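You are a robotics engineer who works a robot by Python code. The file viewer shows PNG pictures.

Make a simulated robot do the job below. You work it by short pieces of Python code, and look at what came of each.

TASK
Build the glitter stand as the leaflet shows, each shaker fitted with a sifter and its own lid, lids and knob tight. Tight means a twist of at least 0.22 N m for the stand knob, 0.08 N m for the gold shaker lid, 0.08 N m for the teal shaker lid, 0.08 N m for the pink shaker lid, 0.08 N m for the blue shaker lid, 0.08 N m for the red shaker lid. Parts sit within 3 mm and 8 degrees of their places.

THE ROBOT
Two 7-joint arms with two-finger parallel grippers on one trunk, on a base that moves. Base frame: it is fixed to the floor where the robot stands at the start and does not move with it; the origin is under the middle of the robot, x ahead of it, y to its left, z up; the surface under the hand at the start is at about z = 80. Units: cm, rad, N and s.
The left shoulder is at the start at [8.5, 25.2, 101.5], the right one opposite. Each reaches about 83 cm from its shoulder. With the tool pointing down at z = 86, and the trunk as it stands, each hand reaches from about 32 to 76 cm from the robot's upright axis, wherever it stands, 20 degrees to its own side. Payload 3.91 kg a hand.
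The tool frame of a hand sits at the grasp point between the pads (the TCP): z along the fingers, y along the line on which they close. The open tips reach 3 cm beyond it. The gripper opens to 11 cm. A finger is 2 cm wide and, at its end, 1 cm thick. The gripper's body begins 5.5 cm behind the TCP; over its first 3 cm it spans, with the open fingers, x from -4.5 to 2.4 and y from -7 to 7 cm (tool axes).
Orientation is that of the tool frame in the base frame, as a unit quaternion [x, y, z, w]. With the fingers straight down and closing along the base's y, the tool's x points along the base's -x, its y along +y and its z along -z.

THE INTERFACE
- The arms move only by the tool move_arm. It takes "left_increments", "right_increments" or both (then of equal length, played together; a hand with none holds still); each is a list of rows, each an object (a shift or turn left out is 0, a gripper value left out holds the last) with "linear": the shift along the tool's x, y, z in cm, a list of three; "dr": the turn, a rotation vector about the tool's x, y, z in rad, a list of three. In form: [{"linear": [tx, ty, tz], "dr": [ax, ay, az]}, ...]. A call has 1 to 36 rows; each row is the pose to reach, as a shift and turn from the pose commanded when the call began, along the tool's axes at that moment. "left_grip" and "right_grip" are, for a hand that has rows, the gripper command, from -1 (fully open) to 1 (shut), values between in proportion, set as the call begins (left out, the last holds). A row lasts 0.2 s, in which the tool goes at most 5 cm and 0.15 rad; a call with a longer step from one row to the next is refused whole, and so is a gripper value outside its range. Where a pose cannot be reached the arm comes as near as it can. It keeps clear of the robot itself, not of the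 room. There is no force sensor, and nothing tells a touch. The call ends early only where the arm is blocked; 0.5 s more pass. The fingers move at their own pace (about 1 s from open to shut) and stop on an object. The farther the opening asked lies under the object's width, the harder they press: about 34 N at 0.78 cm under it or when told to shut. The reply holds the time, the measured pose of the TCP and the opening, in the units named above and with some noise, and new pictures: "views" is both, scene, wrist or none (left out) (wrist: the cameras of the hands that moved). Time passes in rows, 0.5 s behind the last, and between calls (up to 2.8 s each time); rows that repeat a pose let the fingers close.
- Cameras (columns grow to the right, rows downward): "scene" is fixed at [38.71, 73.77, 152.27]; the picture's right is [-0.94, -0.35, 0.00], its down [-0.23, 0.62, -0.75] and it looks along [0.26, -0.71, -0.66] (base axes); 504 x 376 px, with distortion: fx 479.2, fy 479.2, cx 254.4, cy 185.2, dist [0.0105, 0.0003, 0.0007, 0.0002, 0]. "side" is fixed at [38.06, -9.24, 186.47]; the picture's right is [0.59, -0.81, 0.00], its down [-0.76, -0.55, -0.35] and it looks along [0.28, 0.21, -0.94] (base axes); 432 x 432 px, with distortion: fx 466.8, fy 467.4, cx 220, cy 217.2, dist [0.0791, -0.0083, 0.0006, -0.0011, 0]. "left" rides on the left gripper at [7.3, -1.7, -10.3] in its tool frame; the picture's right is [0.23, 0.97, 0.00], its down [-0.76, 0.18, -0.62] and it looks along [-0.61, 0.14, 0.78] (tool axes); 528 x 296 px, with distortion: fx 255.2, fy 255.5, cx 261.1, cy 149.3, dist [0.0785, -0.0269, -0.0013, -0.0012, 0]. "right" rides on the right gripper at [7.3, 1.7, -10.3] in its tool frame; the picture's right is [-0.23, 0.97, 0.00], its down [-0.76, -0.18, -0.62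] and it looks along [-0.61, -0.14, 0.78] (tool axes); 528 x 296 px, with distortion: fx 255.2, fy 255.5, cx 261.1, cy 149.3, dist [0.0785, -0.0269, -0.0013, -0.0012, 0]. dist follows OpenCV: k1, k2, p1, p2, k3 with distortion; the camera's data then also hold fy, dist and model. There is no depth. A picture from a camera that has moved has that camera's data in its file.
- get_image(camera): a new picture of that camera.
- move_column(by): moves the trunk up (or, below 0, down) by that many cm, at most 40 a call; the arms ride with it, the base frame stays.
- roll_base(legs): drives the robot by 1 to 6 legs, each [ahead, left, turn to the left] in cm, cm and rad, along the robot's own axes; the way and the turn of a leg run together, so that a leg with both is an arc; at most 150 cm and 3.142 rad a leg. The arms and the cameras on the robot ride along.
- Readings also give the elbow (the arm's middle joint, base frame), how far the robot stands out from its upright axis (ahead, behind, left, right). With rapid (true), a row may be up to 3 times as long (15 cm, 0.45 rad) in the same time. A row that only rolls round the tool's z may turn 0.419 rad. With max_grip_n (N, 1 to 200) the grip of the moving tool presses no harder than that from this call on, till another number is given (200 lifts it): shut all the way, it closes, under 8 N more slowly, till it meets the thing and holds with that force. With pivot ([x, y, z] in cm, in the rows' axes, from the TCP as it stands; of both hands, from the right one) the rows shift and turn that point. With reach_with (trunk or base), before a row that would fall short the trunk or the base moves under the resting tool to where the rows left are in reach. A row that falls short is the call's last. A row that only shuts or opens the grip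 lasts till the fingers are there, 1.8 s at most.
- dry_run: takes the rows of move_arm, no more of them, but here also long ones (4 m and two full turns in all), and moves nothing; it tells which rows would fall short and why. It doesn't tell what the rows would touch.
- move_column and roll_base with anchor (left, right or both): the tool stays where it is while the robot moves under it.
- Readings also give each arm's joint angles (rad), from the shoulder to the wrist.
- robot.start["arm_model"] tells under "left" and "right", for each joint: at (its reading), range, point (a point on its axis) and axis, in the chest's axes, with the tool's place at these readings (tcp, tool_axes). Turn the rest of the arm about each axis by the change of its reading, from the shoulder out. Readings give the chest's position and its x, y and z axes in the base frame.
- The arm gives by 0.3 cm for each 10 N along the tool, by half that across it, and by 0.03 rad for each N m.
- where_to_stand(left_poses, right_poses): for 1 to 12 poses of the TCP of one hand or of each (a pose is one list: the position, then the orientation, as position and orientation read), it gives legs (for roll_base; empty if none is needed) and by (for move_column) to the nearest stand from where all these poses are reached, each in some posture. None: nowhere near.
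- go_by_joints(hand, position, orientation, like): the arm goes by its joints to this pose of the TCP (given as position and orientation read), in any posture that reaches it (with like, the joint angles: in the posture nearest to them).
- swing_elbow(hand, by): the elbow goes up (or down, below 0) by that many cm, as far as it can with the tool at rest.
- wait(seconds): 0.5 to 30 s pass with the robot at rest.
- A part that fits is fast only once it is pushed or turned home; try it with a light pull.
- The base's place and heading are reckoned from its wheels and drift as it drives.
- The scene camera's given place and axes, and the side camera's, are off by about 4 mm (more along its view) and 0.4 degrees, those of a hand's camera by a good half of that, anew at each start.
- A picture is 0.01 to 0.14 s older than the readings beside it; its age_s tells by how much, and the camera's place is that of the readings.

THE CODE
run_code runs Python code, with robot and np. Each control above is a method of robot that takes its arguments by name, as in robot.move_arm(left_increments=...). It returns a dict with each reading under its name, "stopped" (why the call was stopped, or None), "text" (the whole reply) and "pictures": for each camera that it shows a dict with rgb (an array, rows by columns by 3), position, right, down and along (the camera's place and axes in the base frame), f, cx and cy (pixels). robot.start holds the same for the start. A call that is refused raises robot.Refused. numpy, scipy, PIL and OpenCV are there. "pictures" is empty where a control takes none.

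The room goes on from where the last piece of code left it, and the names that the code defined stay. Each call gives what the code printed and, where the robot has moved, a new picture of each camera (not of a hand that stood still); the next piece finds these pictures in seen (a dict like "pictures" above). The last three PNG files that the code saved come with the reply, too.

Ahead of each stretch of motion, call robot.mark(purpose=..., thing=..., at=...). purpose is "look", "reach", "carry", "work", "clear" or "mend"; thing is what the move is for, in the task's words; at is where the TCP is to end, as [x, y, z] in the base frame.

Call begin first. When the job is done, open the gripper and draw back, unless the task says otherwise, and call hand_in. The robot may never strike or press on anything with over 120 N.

Request:
begin()

```text
The code runs in /workdir/runs/start0.
time_s: 0.0
left_position: [36.64, 23.02, 109.73]
left_orientation: [-0.001, 1.0, -0.001, 0.001]
left_grip_width: 11.01
left_joint angles: [0.379, 2.398, 0.845, 2.018, 2.487, -1.569, 0.911]
left_elbow: [16.55, 46.01, 126.53]
right_position: [40.35, -15.65, 115.05]
right_orientation: [0.0, 1.0, 0.0, 0.0]
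right_grip_width: 11.0
right_joint angles: [2.813, 0.592, -1.349, 1.712, -0.908, 2.011, -1.806]
right_elbow: [31.52, -41.28, 119.51]
trunk travel left (down, up): [-27.5, 23.9]
robot x, y, heading: [0.09, -0.14, 0.001]
stands out: [44.8, 31.9, 53.9, 48.5]
chest position: [6.9, -0.08, 102.67]
chest axes: [[0.82, 0.0, -0.5723], [0.0, 1.0, 0.0], [0.5723, 0.0, 0.82]]
at 0 s; pictures: scene, right, left, side
```

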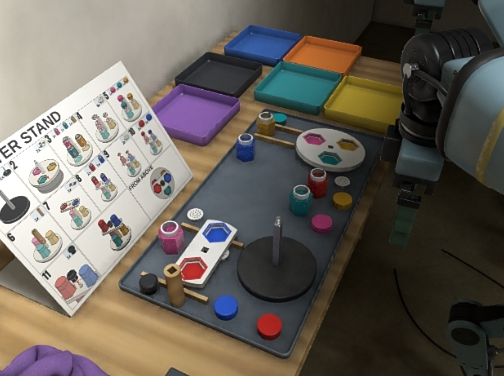

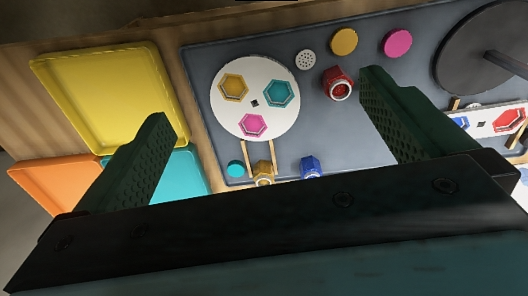

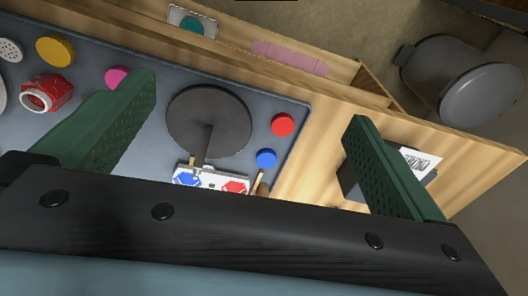

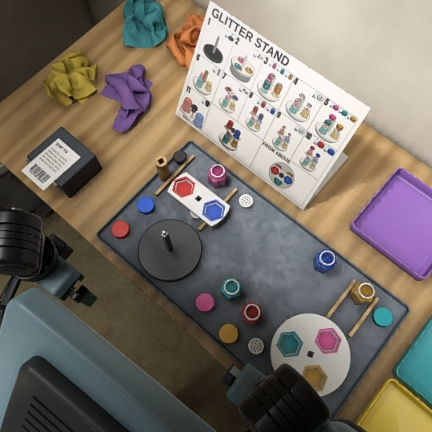

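```python
from PIL import Image
import cv2, os
print(os.getcwd(), os.listdir('.'))
print(robot.start.keys())
for k,v in robot.start['pictures'].items():
    print(k, {a:(b if a!='rgb' else b.shape) for a,b in v.items()})
print(robot.start['arm_model'])
def crop(img,x0,y0,x1,y1,s,name):
    im=Image.fromarray(img[y0:y1,x0:x1]).resize(((x1-x0)*s,(y1-y0)*s),Image.LANCZOS)
    im.save(name)
P=robot.start['pictures']
crop(P['scene']['rgb'],0,50,200,320,5,'a.png')
crop(P['side']['rgb'],170,0,380,215,6,'b.png')
crop(P['side']['rgb'],90,130,420,432,4,'c.png')
```

```text
/workdir/runs/start0 ['now.json', '.link', '.new', '.mark', '.shown', 'printed.txt', 'pics']
dict_keys(['stopped', 'text', 'time_s', 'left_position', 'left_orientation', 'left_grip_width', 'left_joint angles', 'left_elbow', 'right_position', 'right_orientation', 'right_grip_width', 'right_joint angles', 'right_elbow', 'trunk travel left (down, up)', 'robot x, y, heading', 'stands out', 'chest position', 'chest axes', 'pictures', 'arm_model'])
scene {'position': array([ 38.71,  73.77, 152.27]), 'right': array([-0.9385, -0.3452,  0.    ]), 'down': array([-0.2267,  0.6163, -0.7542]), 'along': array([ 0.2603, -0.7078, -0.6567]), 'f': 479.2, 'cx': 254.4, 'cy': 185.2, 'fy': 479.2, 'dist': array([0.0105, 0.0003, 0.0007, 0.0002, 0.    ]), 'model': 'radial', 'age_s': 0.017, 'rgb': (376, 504, 3)}
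right {'position': array([ 33.  , -13.66, 125.37]), 'right': array([ 2.271e-01,  9.738e-01, -3.000e-04]), 'down': array([ 0.7612, -0.1773,  0.6238]), 'along': array([ 0.6075, -0.1419, -0.7816]), 'f': 255.2, 'cx': 261.1, 'cy': 149.3, 'fy': 255.5, 'dist': array([ 0.0785, -0.0269, -0.0013, -0.0012,  0.    ]), 'model': 'radial', 'age_s': 0.031, 'rgb': (296, 528, 3)}
left {'position': array([ 29.36,  21.24, 120.  ]), 'right': array([-0.2299,  0.9732,  0.001 ]), 'down': array([0.7593, 0.1787, 0.6257]), 'along': array([ 0.6088,  0.1447, -0.78  ]), 'f': 255.2, 'cx': 261.1, 'cy': 149.3, 'fy': 255.5, 'dist': array([ 0.0785, -0.0269, -0.0013, -0.0012,  0.    ]), 'model': 'radial', 'age_s': 0.046, 'rgb': (296, 528, 3)}
side {'position': array([ 38.06,  -9.24, 186.47]), 'right': array([ 0.5904, -0.8071,  0.    ]), 'down': array([-0.7568, -0.5536, -0.3476]), 'along': array([ 0.2805,  0.2052, -0.9377]), 'f': 466.8, 'cx': 220.0, 'cy': 217.2, 'fy': 467.4, 'dist': array([ 0.0791, -0.0083,  0.0006, -0.0011,  0.    ]), 'model': 'radial', 'age_s': 0.025, 'rgb': (432, 432, 3)}
{'left': {'at': [0.37943, 2.39791, 0.84561, 2.0183, 2.48744, -1.56853, 0.91159], 'range': [[-1.15192, 2.96706], [-0.40143, 2.56563], [-2.56563, 2.56563], [0.03491, 2.51327], [-2.86234, 2.86234], [-2.00713, 2.00713], [-3.00197, 3.00197]], 'point': [[2.0, 18.2, 0.0], [2.0, 25.2, 0.0], [-0.72, 31.96, 6.82], [-5.79, 46.08, 24.9], [-1.01, 39.44, 31.12], [9.52, 22.94, 38.43], [12.68, 22.94, 33.92]], 'axis': [[0.0, -1.0, 0.0], [0.9289, 0.0, 0.3704], [0.2726, -0.677, -0.6836], [0.8615, 0.4882, -0.14], [-0.5042, 0.7895, -0.3499], [-0.6469, -0.6138, -0.4525], [-0.5732, 0.0, 0.8194]], 'slides': [False, False, False, False, False, False, False], 'tcp': [20.41, 22.94, 22.86], 'tool_axes': [[-0.8194, -0.0015, -0.5732], [-0.0013, 1.0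, -0.0009], [0.5732, 0.0, -0.8194]]}, 'right': {'at': [2.81365, 0.59097, -1.34896, 1.71164, -0.90827, 2.00992, -1.80589], 'range': [[-1.15192, 2.96706], [-0.40143, 2.56563], [-2.56563, 2.56563], [0.03491, 2.51327], [-2.86234, 2.86234], [-2.00713, 2.00713], [-3.00197, 3.00197]], 'point': [[2.0, -18.2, 0.0], [2.0, -25.2, 0.0], [4.67, -30.76, 7.85], [10.8, -41.31, 27.92], [10.89, -33.97, 35.11], [9.42, -15.59, 44.92], [12.57, -15.59, 40.41]], 'axis': [[0.0, -1.0, 0.0], [0.9467, 0.0, -0.3221], [0.2675, -0.5572, 0.7861], [-0.963, -0.1827, 0.1982], [-0.0704, 0.8802, 0.4693], [-0.7975, 0.233, -0.5566], [0.5723, 0.0, -0.82]], 'slides': [False, False, False, False, False, False, False], 'tcp': [20.29, -15.59, 29.34], 'tool_axes': [[-0.82, 0.0, -0.5723], [0.0, 1.0, 0.0], [0.5723, 0.0, -0.82]]}}
at 0 s; pictures: a.png, b.png, c.png
```

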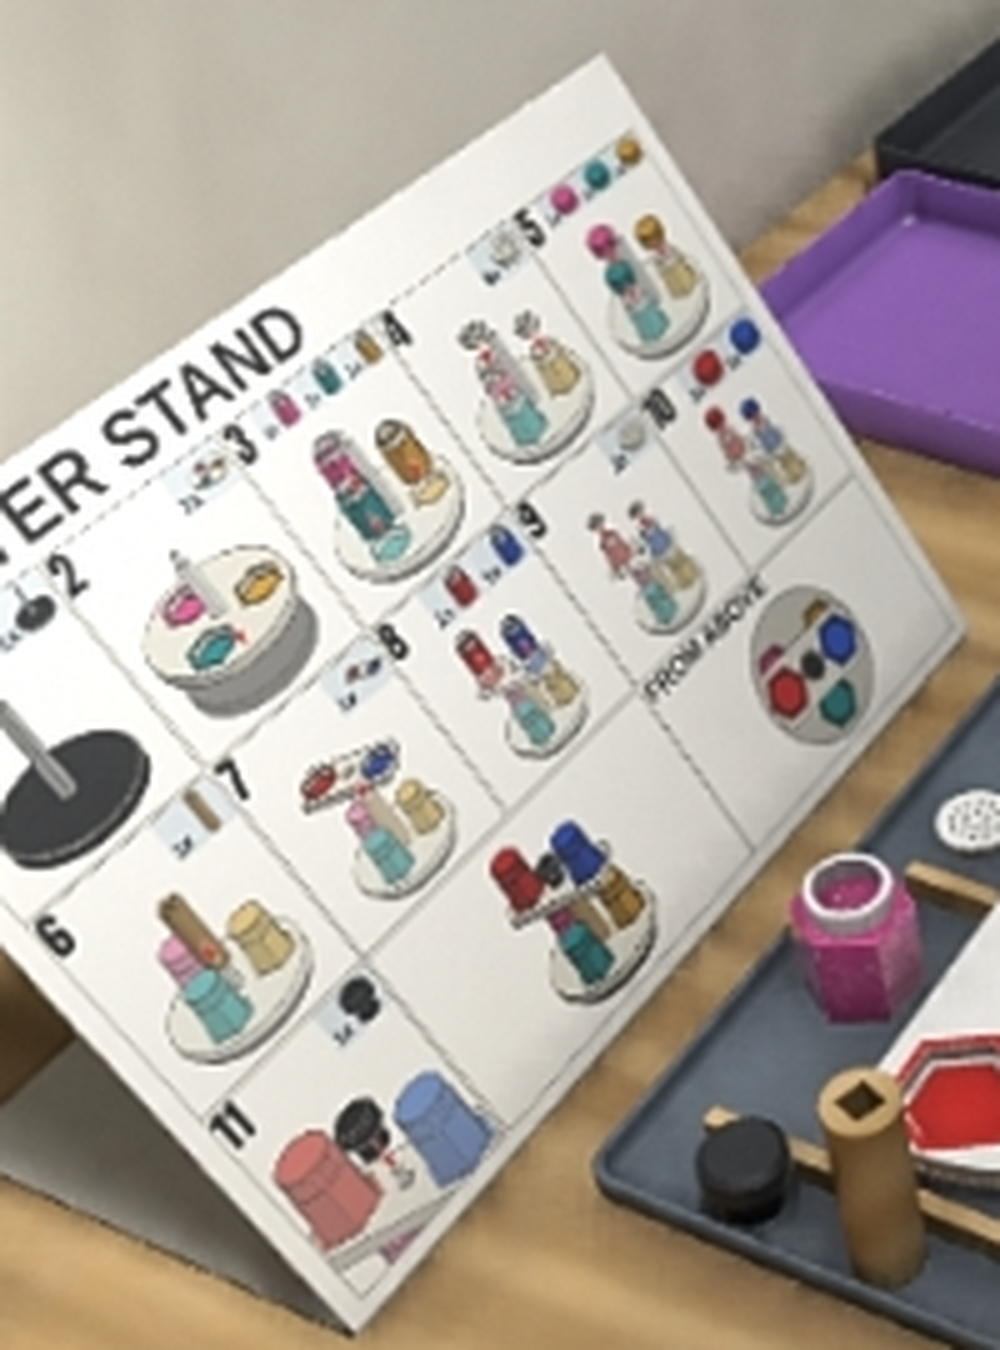

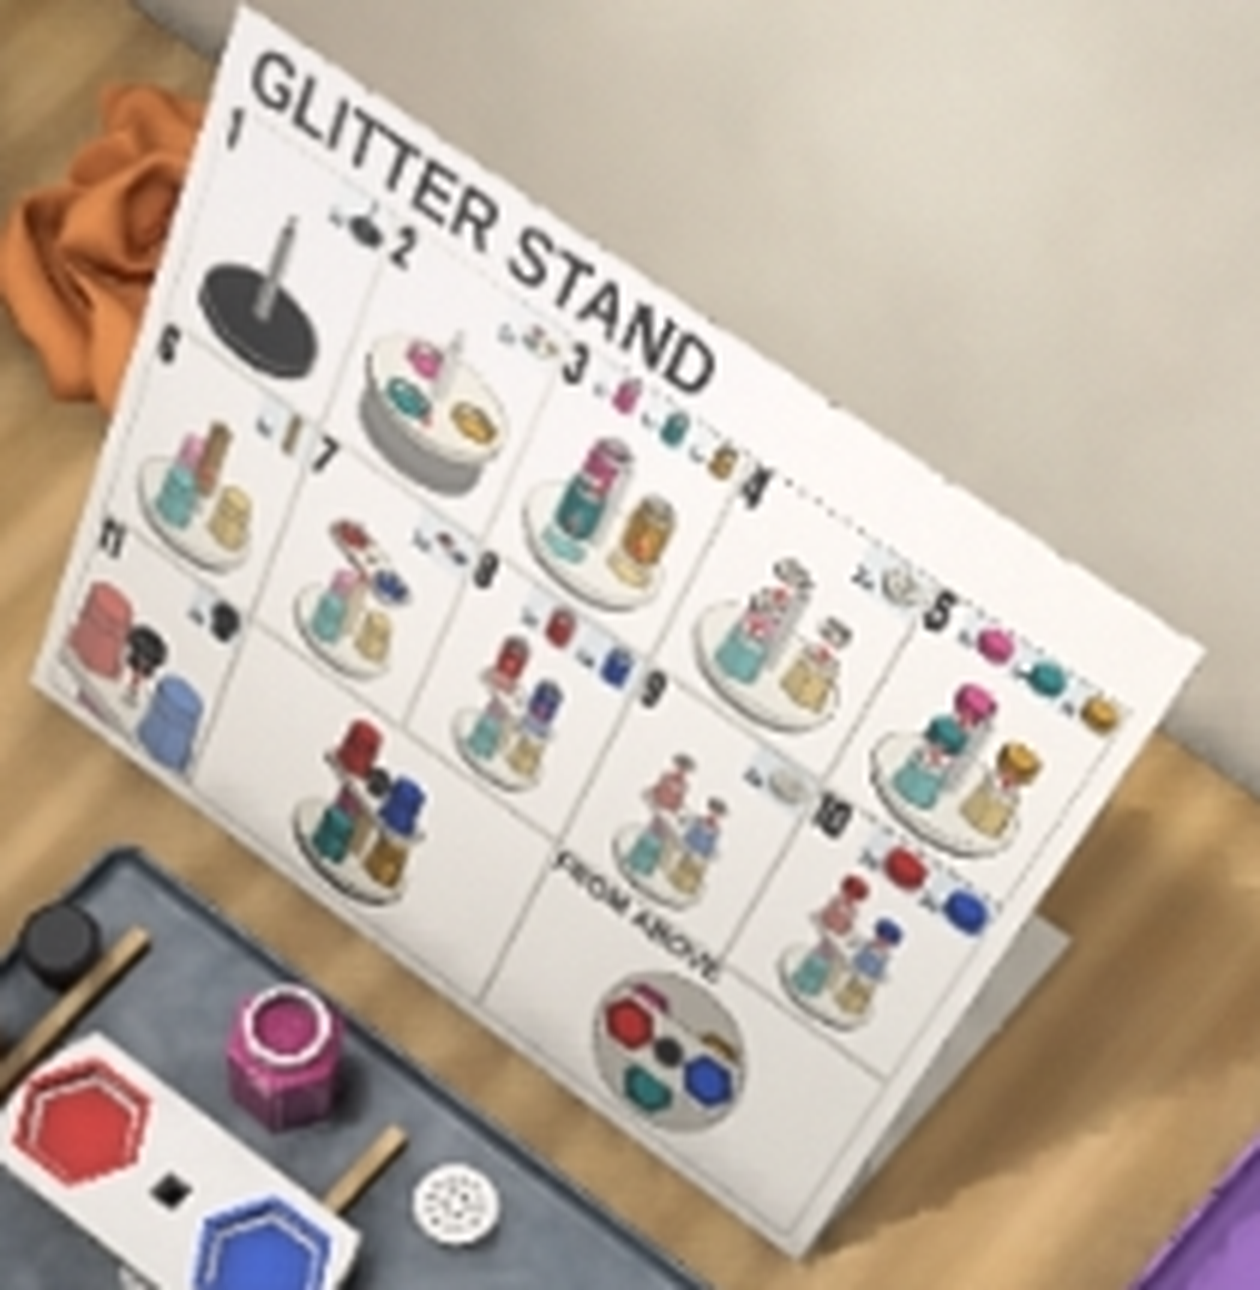

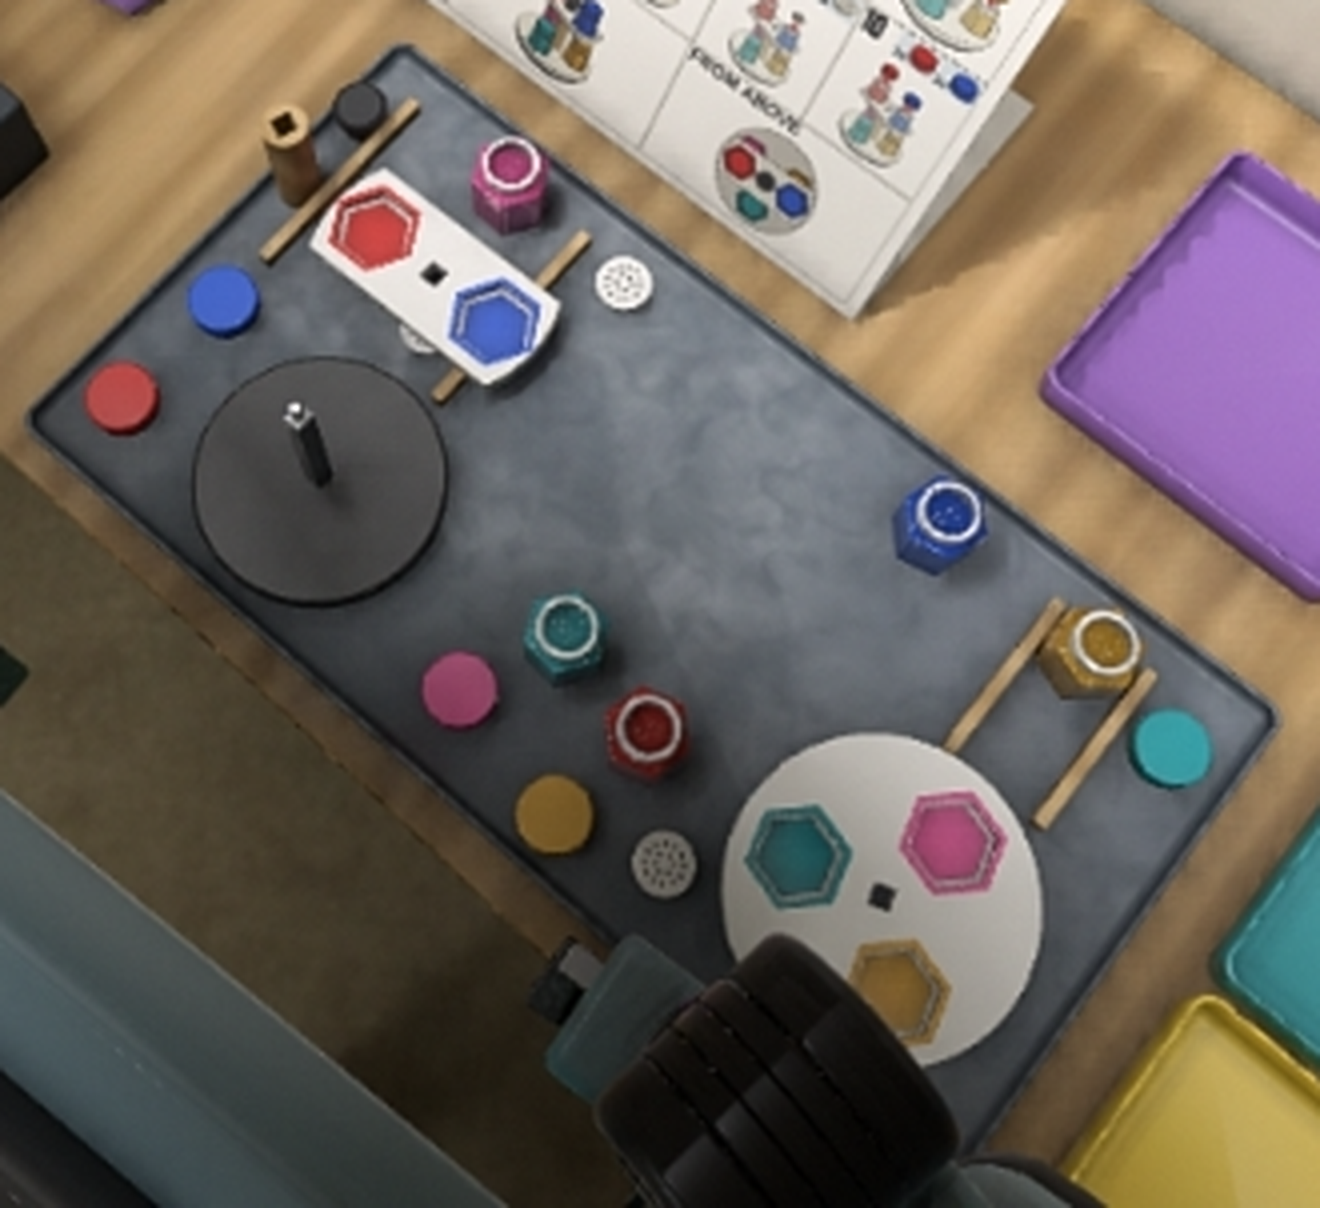

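```python
def avg(cam,n=8):
    ims=[];
    for i in range(n):
        r=robot.get_image(camera=cam)
        p=r['pictures'][cam]
        ims.append(p['rgb'].astype(np.float32))
    p=dict(p); p['rgb']=np.clip(np.mean(ims,0),0,255).astype(np.uint8)
    return p,ims
r=robot.get_image(camera='scene'); print(r['text'])
S0={}
for c in ['scene','side','left','right']:
    S0[c],ims=avg(c,6)
    print(c,np.std(ims,0).mean())
crop(S0['scene']['rgb'],110,170,330,370,6,'a.png')
crop(S0['scene']['rgb'],220,90,400,250,7,'b.png')
crop(S0['right']['rgb'],170,0,528,200,4,'c.png')
```

```text
taken
scene 0.66683203
side 0.6631261
left 3.9160087
right 3.5525522
at 0 s; pictures: a.png, b.png, c.png
```

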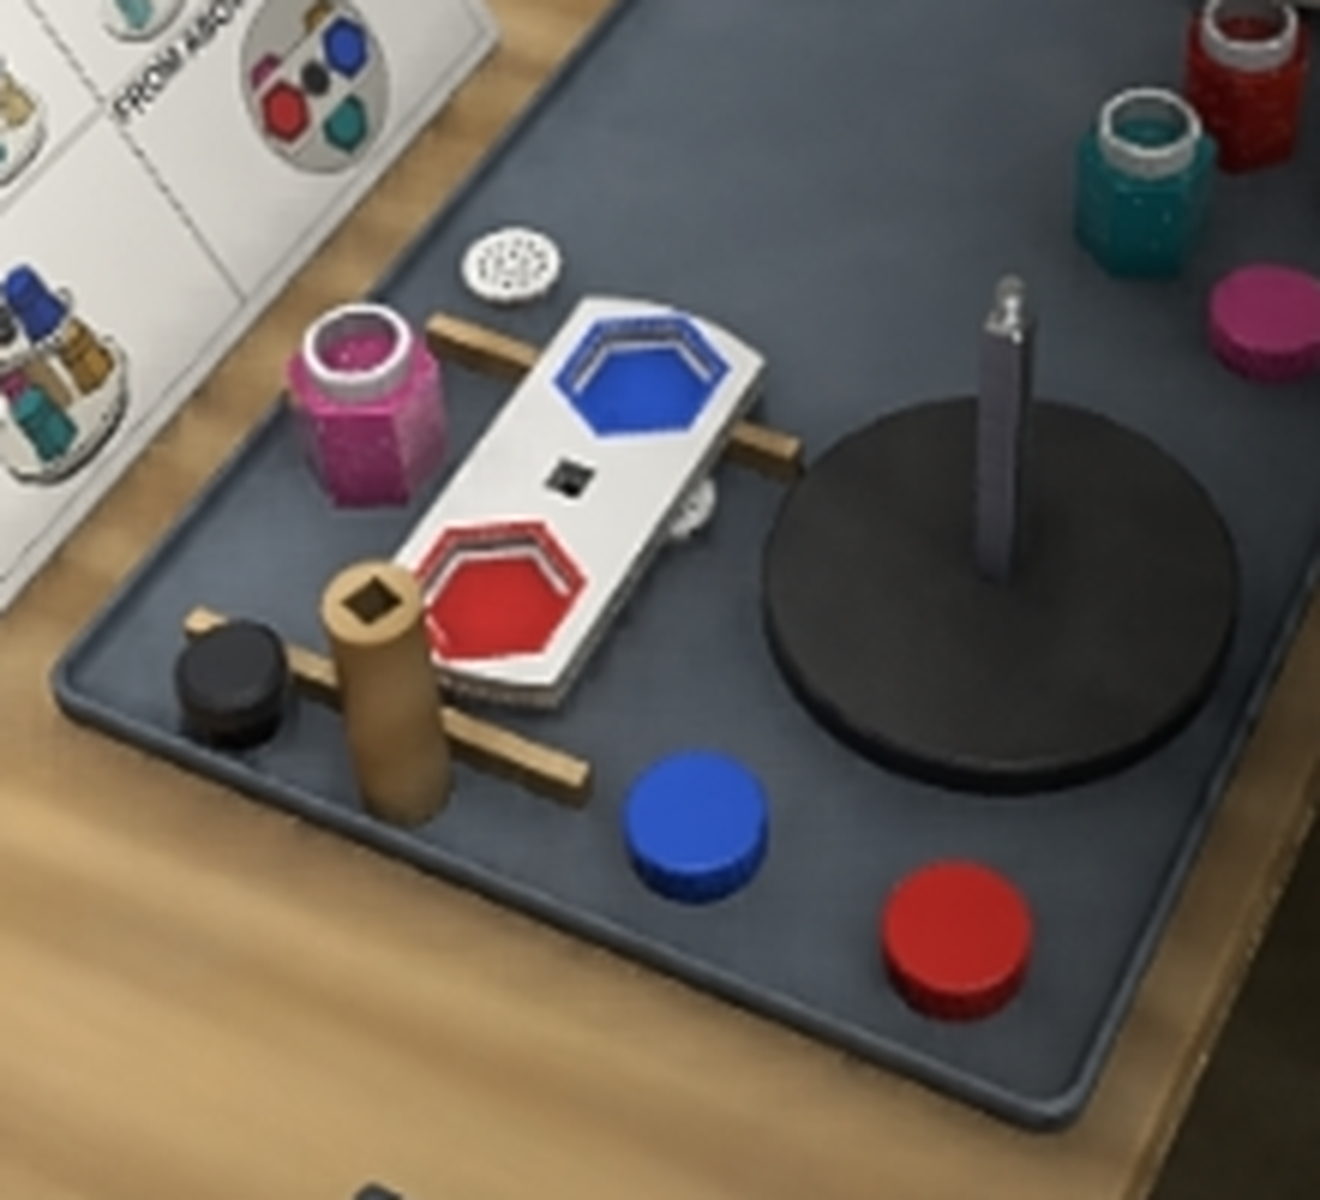

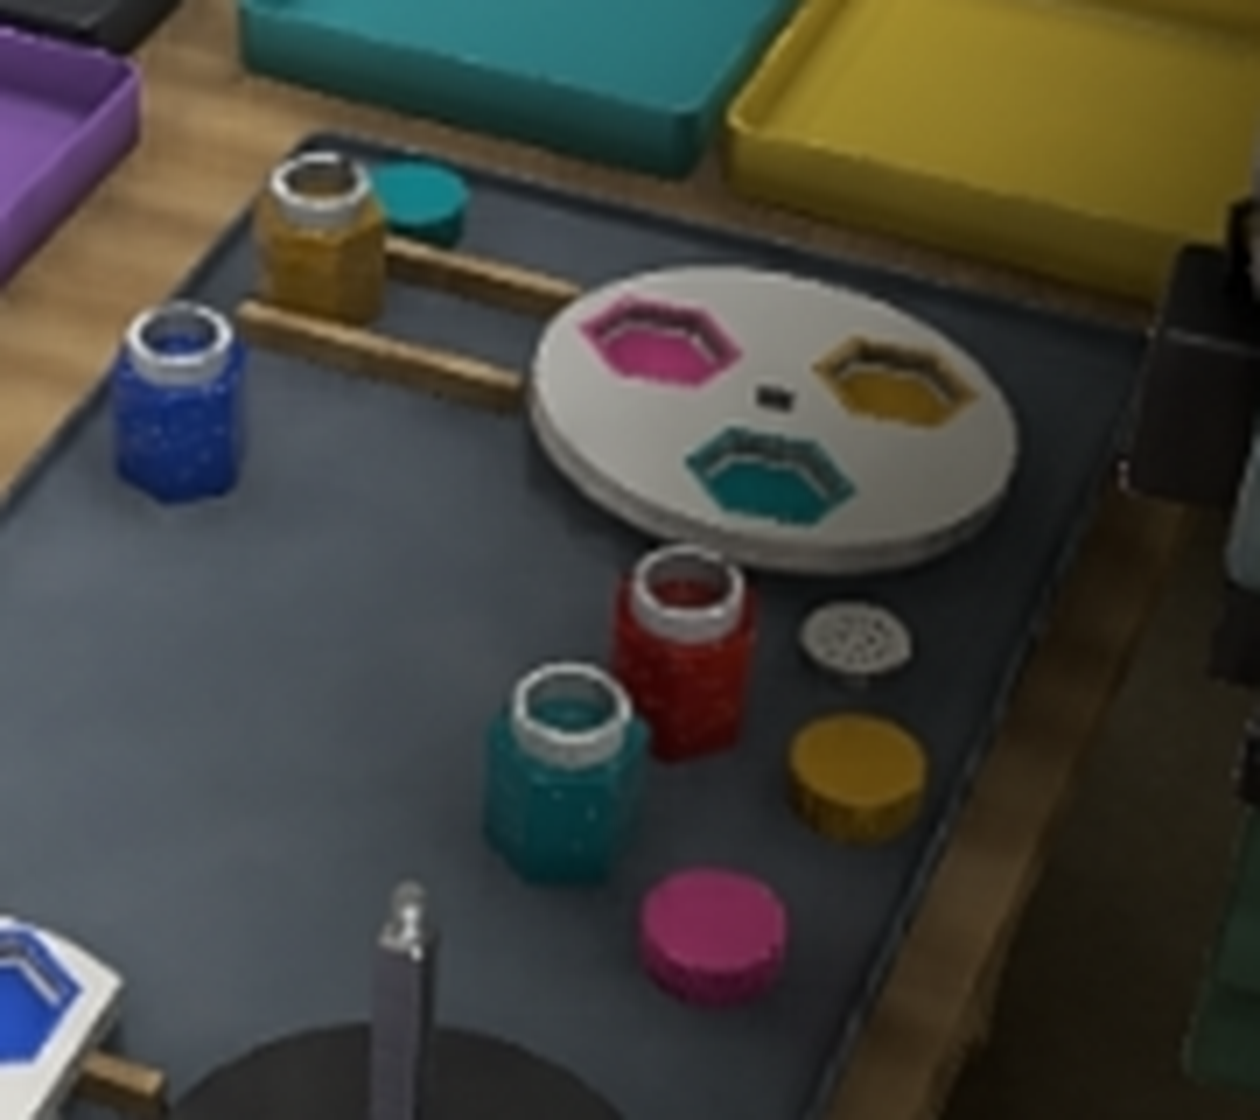

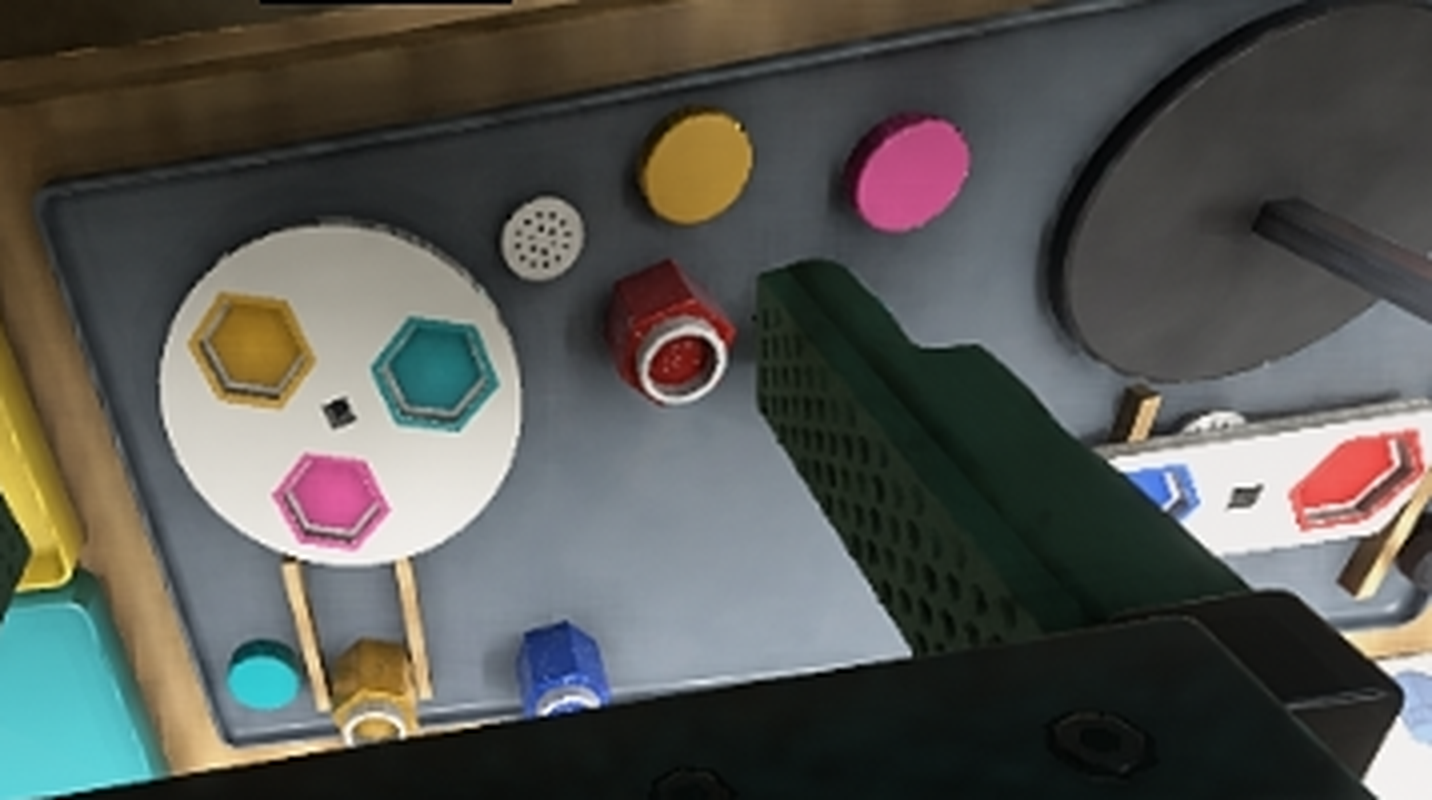

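```python
def K(p): return np.array([[p['f'],0,p['cx']],[0,p.get('fy',p['f']),p['cy']],[0,0,1.]])
def Rm(p): return np.array([p['right'],p['down'],p['along']],float)
def proj(p,X):
    X=np.atleast_2d(np.array(X,float))
    c=(X-p['position'])@Rm(p).T
    x=c[:,0]/c[:,2]; y=c[:,1]/c[:,2]
    k1,k2,p1,p2,k3=p['dist']
    r2=x*x+y*y; d=1+k1*r2+k2*r2*r2+k3*r2**3
    xd=x*d+2*p1*x*y+p2*(r2+2*x*x); yd=y*d+p1*(r2+2*y*y)+2*p2*x*y
    return np.stack([xd*p['f']+p['cx'],yd*p['fy']+p['cy']],1)
def ray(p,uv):
    uv=np.atleast_2d(np.array(uv,float))
    n=cv2.undistortPointsIter(uv.reshape(-1,1,2),K(p),np.array(p['dist']),None,None,(3,50,1e-10)).reshape(-1,2)
    d=np.c_[n,np.ones(len(n))]@Rm(p)
    return d/np.linalg.norm(d,axis=1,keepdims=True)
def onz(p,uv,z):
    d=ray(p,uv); t=(z-p['position'][2])/d[:,2]
    return p['position']+d*t[:,None]
def tri(obs):
    A=np.zeros((3,3));b=np.zeros(3)
    for p,uv in obs:
        d=ray(p,uv)[0]; M=np.eye(3)-np.outer(d,d); A+=M;b+=M@p['position']
    X=np.linalg.solve(A,b)
    return X,[np.round(proj(p,X)[0]-uv,2) for p,uv in obs]
np.set_printoptions(precision=3,suppress=True,linewidth=160)
# leaflet rectification
src=np.float32([[170+243/6,3/6],[170+1207/6,650/6],[170+800/6,1260/6],[170+32/6,685/6]])-0.5
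dst=np.float32([[0,0],[1500,0],[1500,1100],[0,1100]])
H=cv2.getPerspectiveTransform(src,dst)
Image.fromarray(cv2.warpPerspective(S0['side']['rgb'],H,(1500,1100),flags=cv2.INTER_LANCZOS4)).save('a.png')
crop(S0['side']['rgb'],145,135,265,245,11,'b.png')
crop(S0['left']['rgb'],0,0,330,210,4,'c.png')
```

```text
at 0 s; pictures: a.png, b.png, c.png
```

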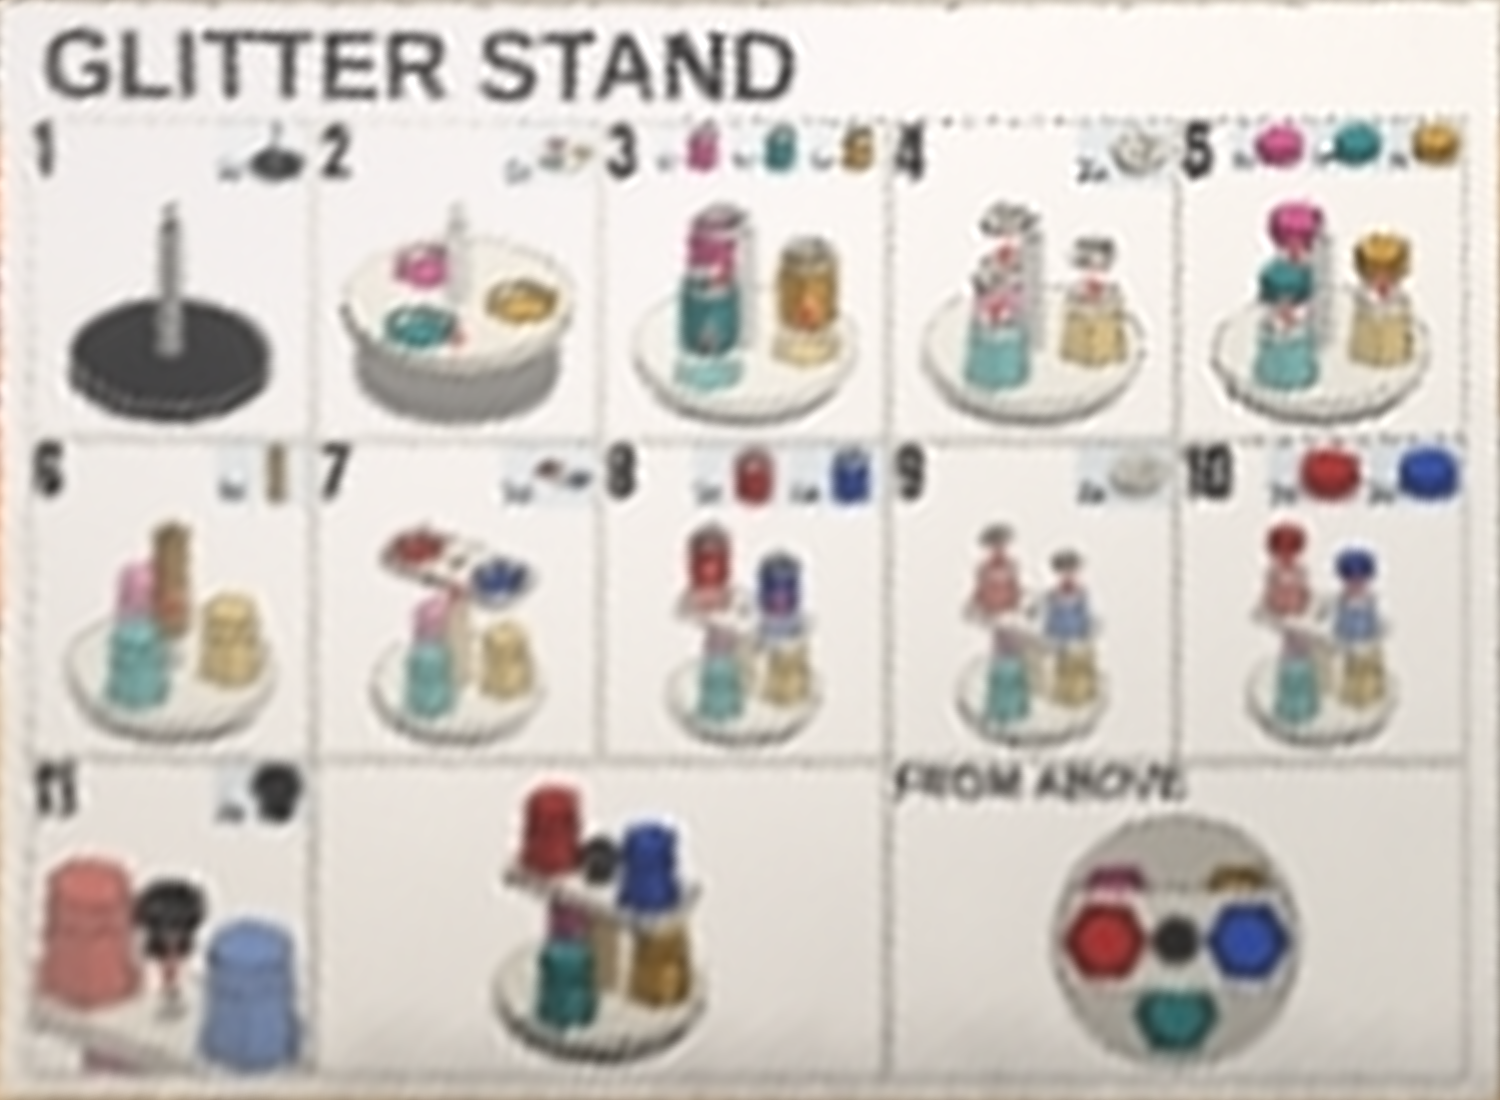

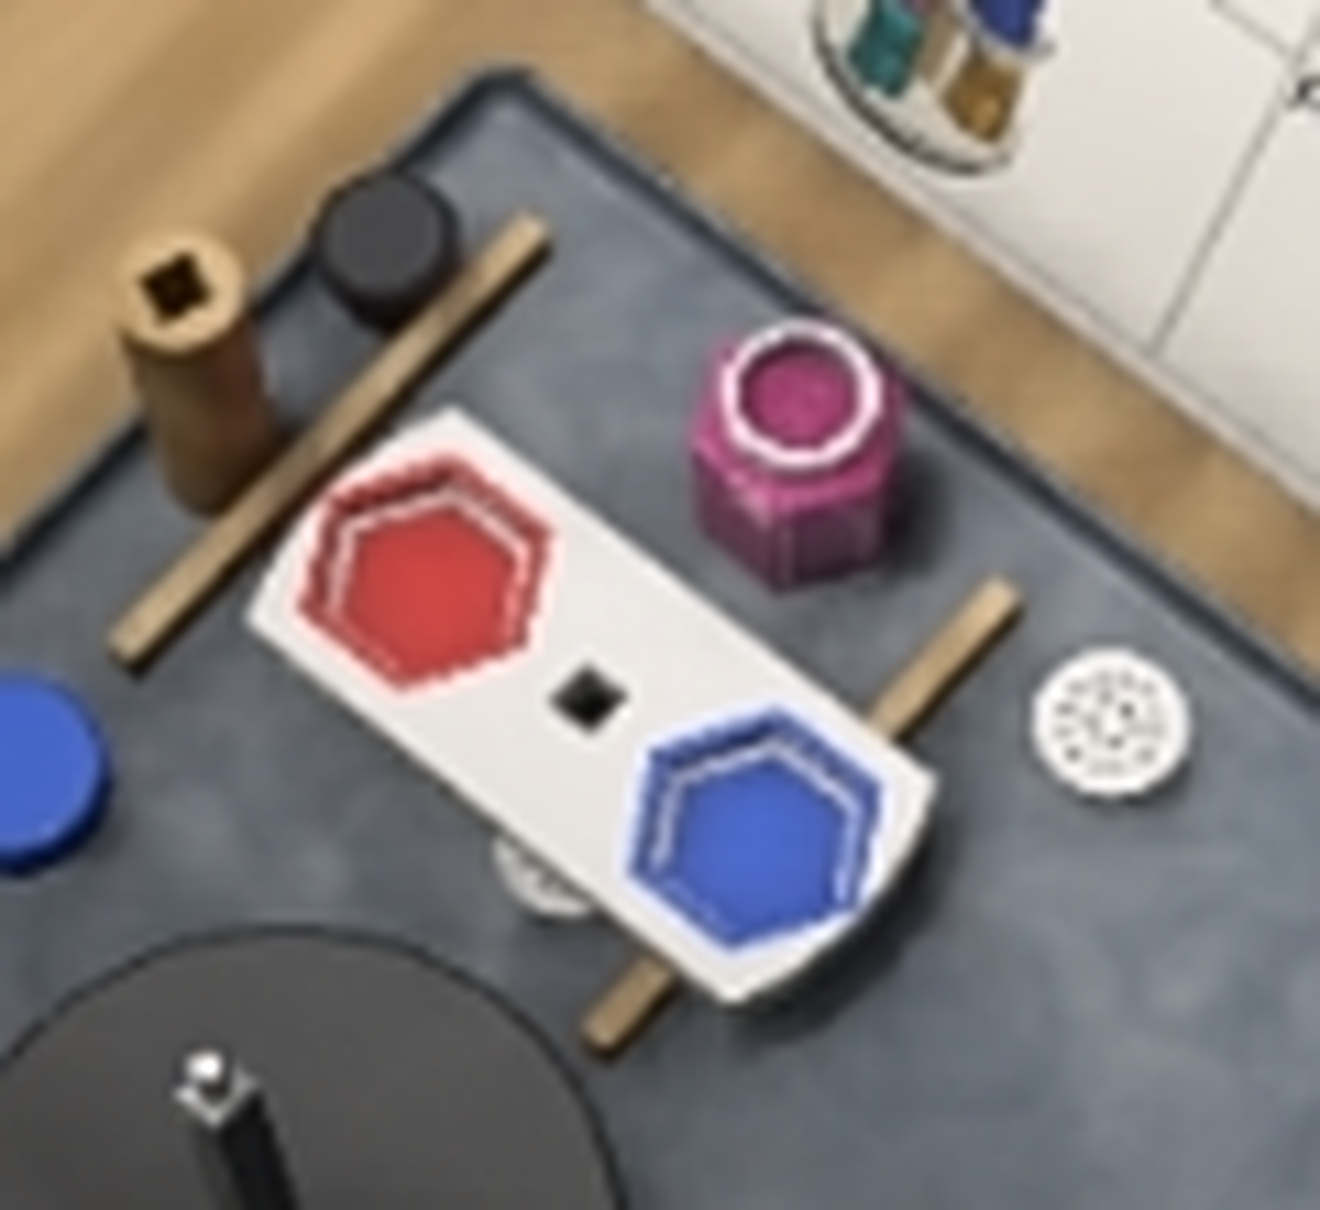

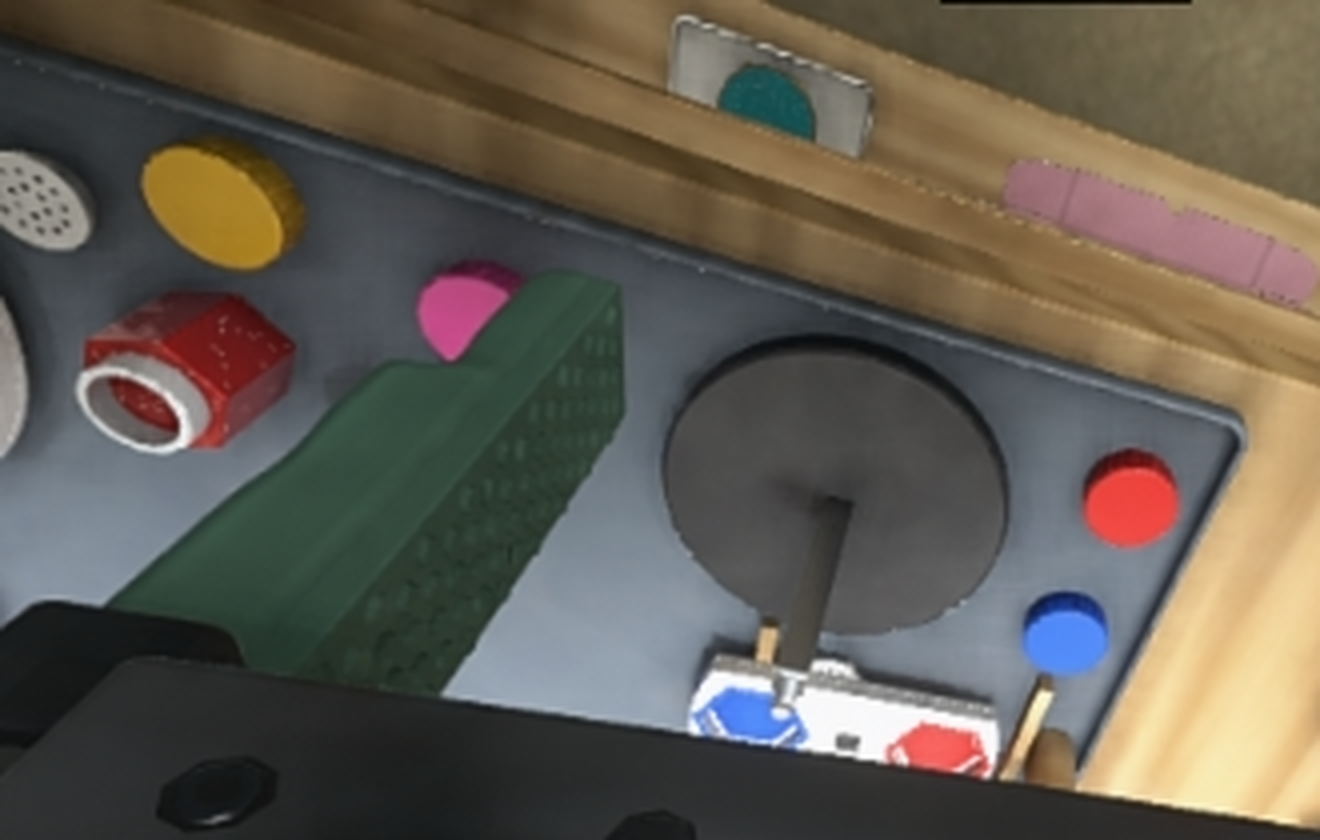

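```python
def un(x0,y0,s): return lambda X,Y: np.array([x0+(X+.5)/s-.5,y0+(Y+.5)/s-.5])
A=un(110,170,6);B=un(220,90,7);C=un(90,130,4);D=un(170,0,4);E=un(0,0,4)
obs={
'uhole':dict(scene=A(570,477),side=C(433,273),right=D(1245,497),left=E(848,741)),
'post':dict(scene=A(1010,288),side=C(296,409),left=E(784,711)),
'bluelid':dict(scene=A(696,812),side=C(223,298),left=E(1066,641)),
'redlid':dict(scene=A(957,922),side=C(121,396),left=E(1131,507)),
'spacer':dict(scene=A(373,601),side=C(285,123)),
'knob':dict(scene=A(232,668),side=C(359,107)),
'sift1':dict(scene=A(512,263),side=C(624,281)),
'pink':dict(scene=A(357,345),side=C(511,163)),
'teal':dict(scene=B(572,697),side=C(567,627)),
'red':dict(scene=B(688,577),side=C(649,728),right=D(682,365),left=E(135,408)),
'blue':dict(scene=B(180,333),side=C(947,510)),
'gold':dict(scene=B(320,180),side=C(1107,644)),
'teallid':dict(scene=B(415,187),side=C(1171,747),right=D(264,680)),
'goldlid':dict(scene=B(858,760),side=C(553,814),right=D(698,167),left=E(215,208)),
'pinklid':dict(scene=B(714,918),side=C(460,689),right=D(912,176)),
'sift2':dict(scene=B(856,637),side=C(664,863),right=D(543,239)),
'rhole':dict(scene=B(775,398),side=C(881,896),right=D(339,412)),
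'rteal':dict(scene=B(771,475),side=C(798,856),right=D(436,373)),
'rpink':dict(scene=B(661,341),side=C(953,842),right=D(332,501)),
'ured':dict(scene=A(493,590),side=C(374,227),right=D(1357,480)),
'ublue':dict(scene=A(641,375),side=C(495,322)),
}
for k,o in obs.items():
    X,e=tri([(S0[c],uv) for c,uv in o.items()])
    print(k,X,dict(zip(o,[list(map(float,x)) for x in e])))
crop(S0['scene']['rgb'],280,115,380,215,12,'a.png')
crop(S0['right']['rgb'],200,20,360,190,8,'b.png')
```

```text
uhole [69.027 20.267 83.65 ] {'scene': [-2.88, -1.03], 'side': [-1.12, 2.37], 'right': [0.26, 0.5], 'left': [-0.0, -0.3]}
post [55.457 18.285 95.016] {'scene': [-3.24, -1.76], 'side': [-1.63, 1.79], 'left': [0.06, -1.22]}
bluelid [60.741 29.745 82.672] {'scene': [-2.99, -1.44], 'side': [-1.11, 1.89], 'left': [0.26, -0.28]}
redlid [52.505 30.622 82.743] {'scene': [-2.96, -1.41], 'side': [-1.12, 1.69], 'left': [0.38, -0.42]}
spacer [69.586 31.001 89.796] {'scene': [-3.26, -1.35], 'side': [-1.11, 2.34]}
knob [75.187 30.556 83.764] {'scene': [-2.77, -1.14], 'side': [-0.91, 2.02]}
sift1 [75.673 11.026 82.456] {'scene': [-3.05, -1.31], 'side': [-1.3, 2.63]}
pink [76.392 19.894 86.713] {'scene': [-3.02, -1.31], 'side': [-1.12, 2.45]}
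teal [55.799  1.149 86.999] {'scene': [-3.04, -1.04], 'side': [-1.66, 2.68]}
red [54.063 -5.411 86.946] {'scene': [-3.28, -0.82], 'side': [-1.69, 2.49], 'right': [0.36, 0.12], 'left': [-1.25, -0.97]}
blue [ 73.21  -11.89   87.225] {'scene': [-2.87, -1.24], 'side': [-1.59, 3.02]}
gold [ 71.957 -22.499  87.125] {'scene': [-2.75, -1.16], 'side': [-1.7, 3.14]}
teallid [ 70.221 -28.366  83.486] {'scene': [-2.78, -0.54], 'side': [-2.49, 3.45], 'right': [-0.58, 1.11]}
goldlid [47.945 -3.682 82.864] {'scene': [-3.48, -1.19], 'side': [-1.64, 2.44], 'right': [0.42, 0.08], 'left': [-0.48, -1.55]}
pinklid [50.318  4.369 82.742] {'scene': [-3.14, -1.02], 'side': [-1.6, 2.52], 'right': [0.09, -0.2]}
sift2 [49.341 -9.928 82.406] {'scene': [-3.41, -1.15], 'side': [-1.96, 2.88], 'right': [-0.12, -0.49]}
rhole [ 54.539 -19.999  83.636] {'scene': [-3.24, -1.1], 'side': [-2.16, 3.14], 'right': [-0.26, -0.16]}
rteal [ 53.584 -15.372  83.878] {'scene': [-3.28, -1.05], 'side': [-2.32, 3.11], 'right': [-0.41, 0.11]}
rpink [ 59.012 -21.526  83.906] {'scene': [-3.2, -1.04], 'side': [-2.44, 3.17], 'right': [-0.54, 0.2]}
ured [69.403 25.021 83.364] {'scene': [-2.8, -0.9], 'side': [-1.12, 2.35], 'right': [-0.02, 0.46]}
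ublue [68.693 15.454 83.695] {'scene': [-2.8, -1.13], 'side': [-1.2, 2.28]}
at 0 s; pictures: a.png, b.png
```

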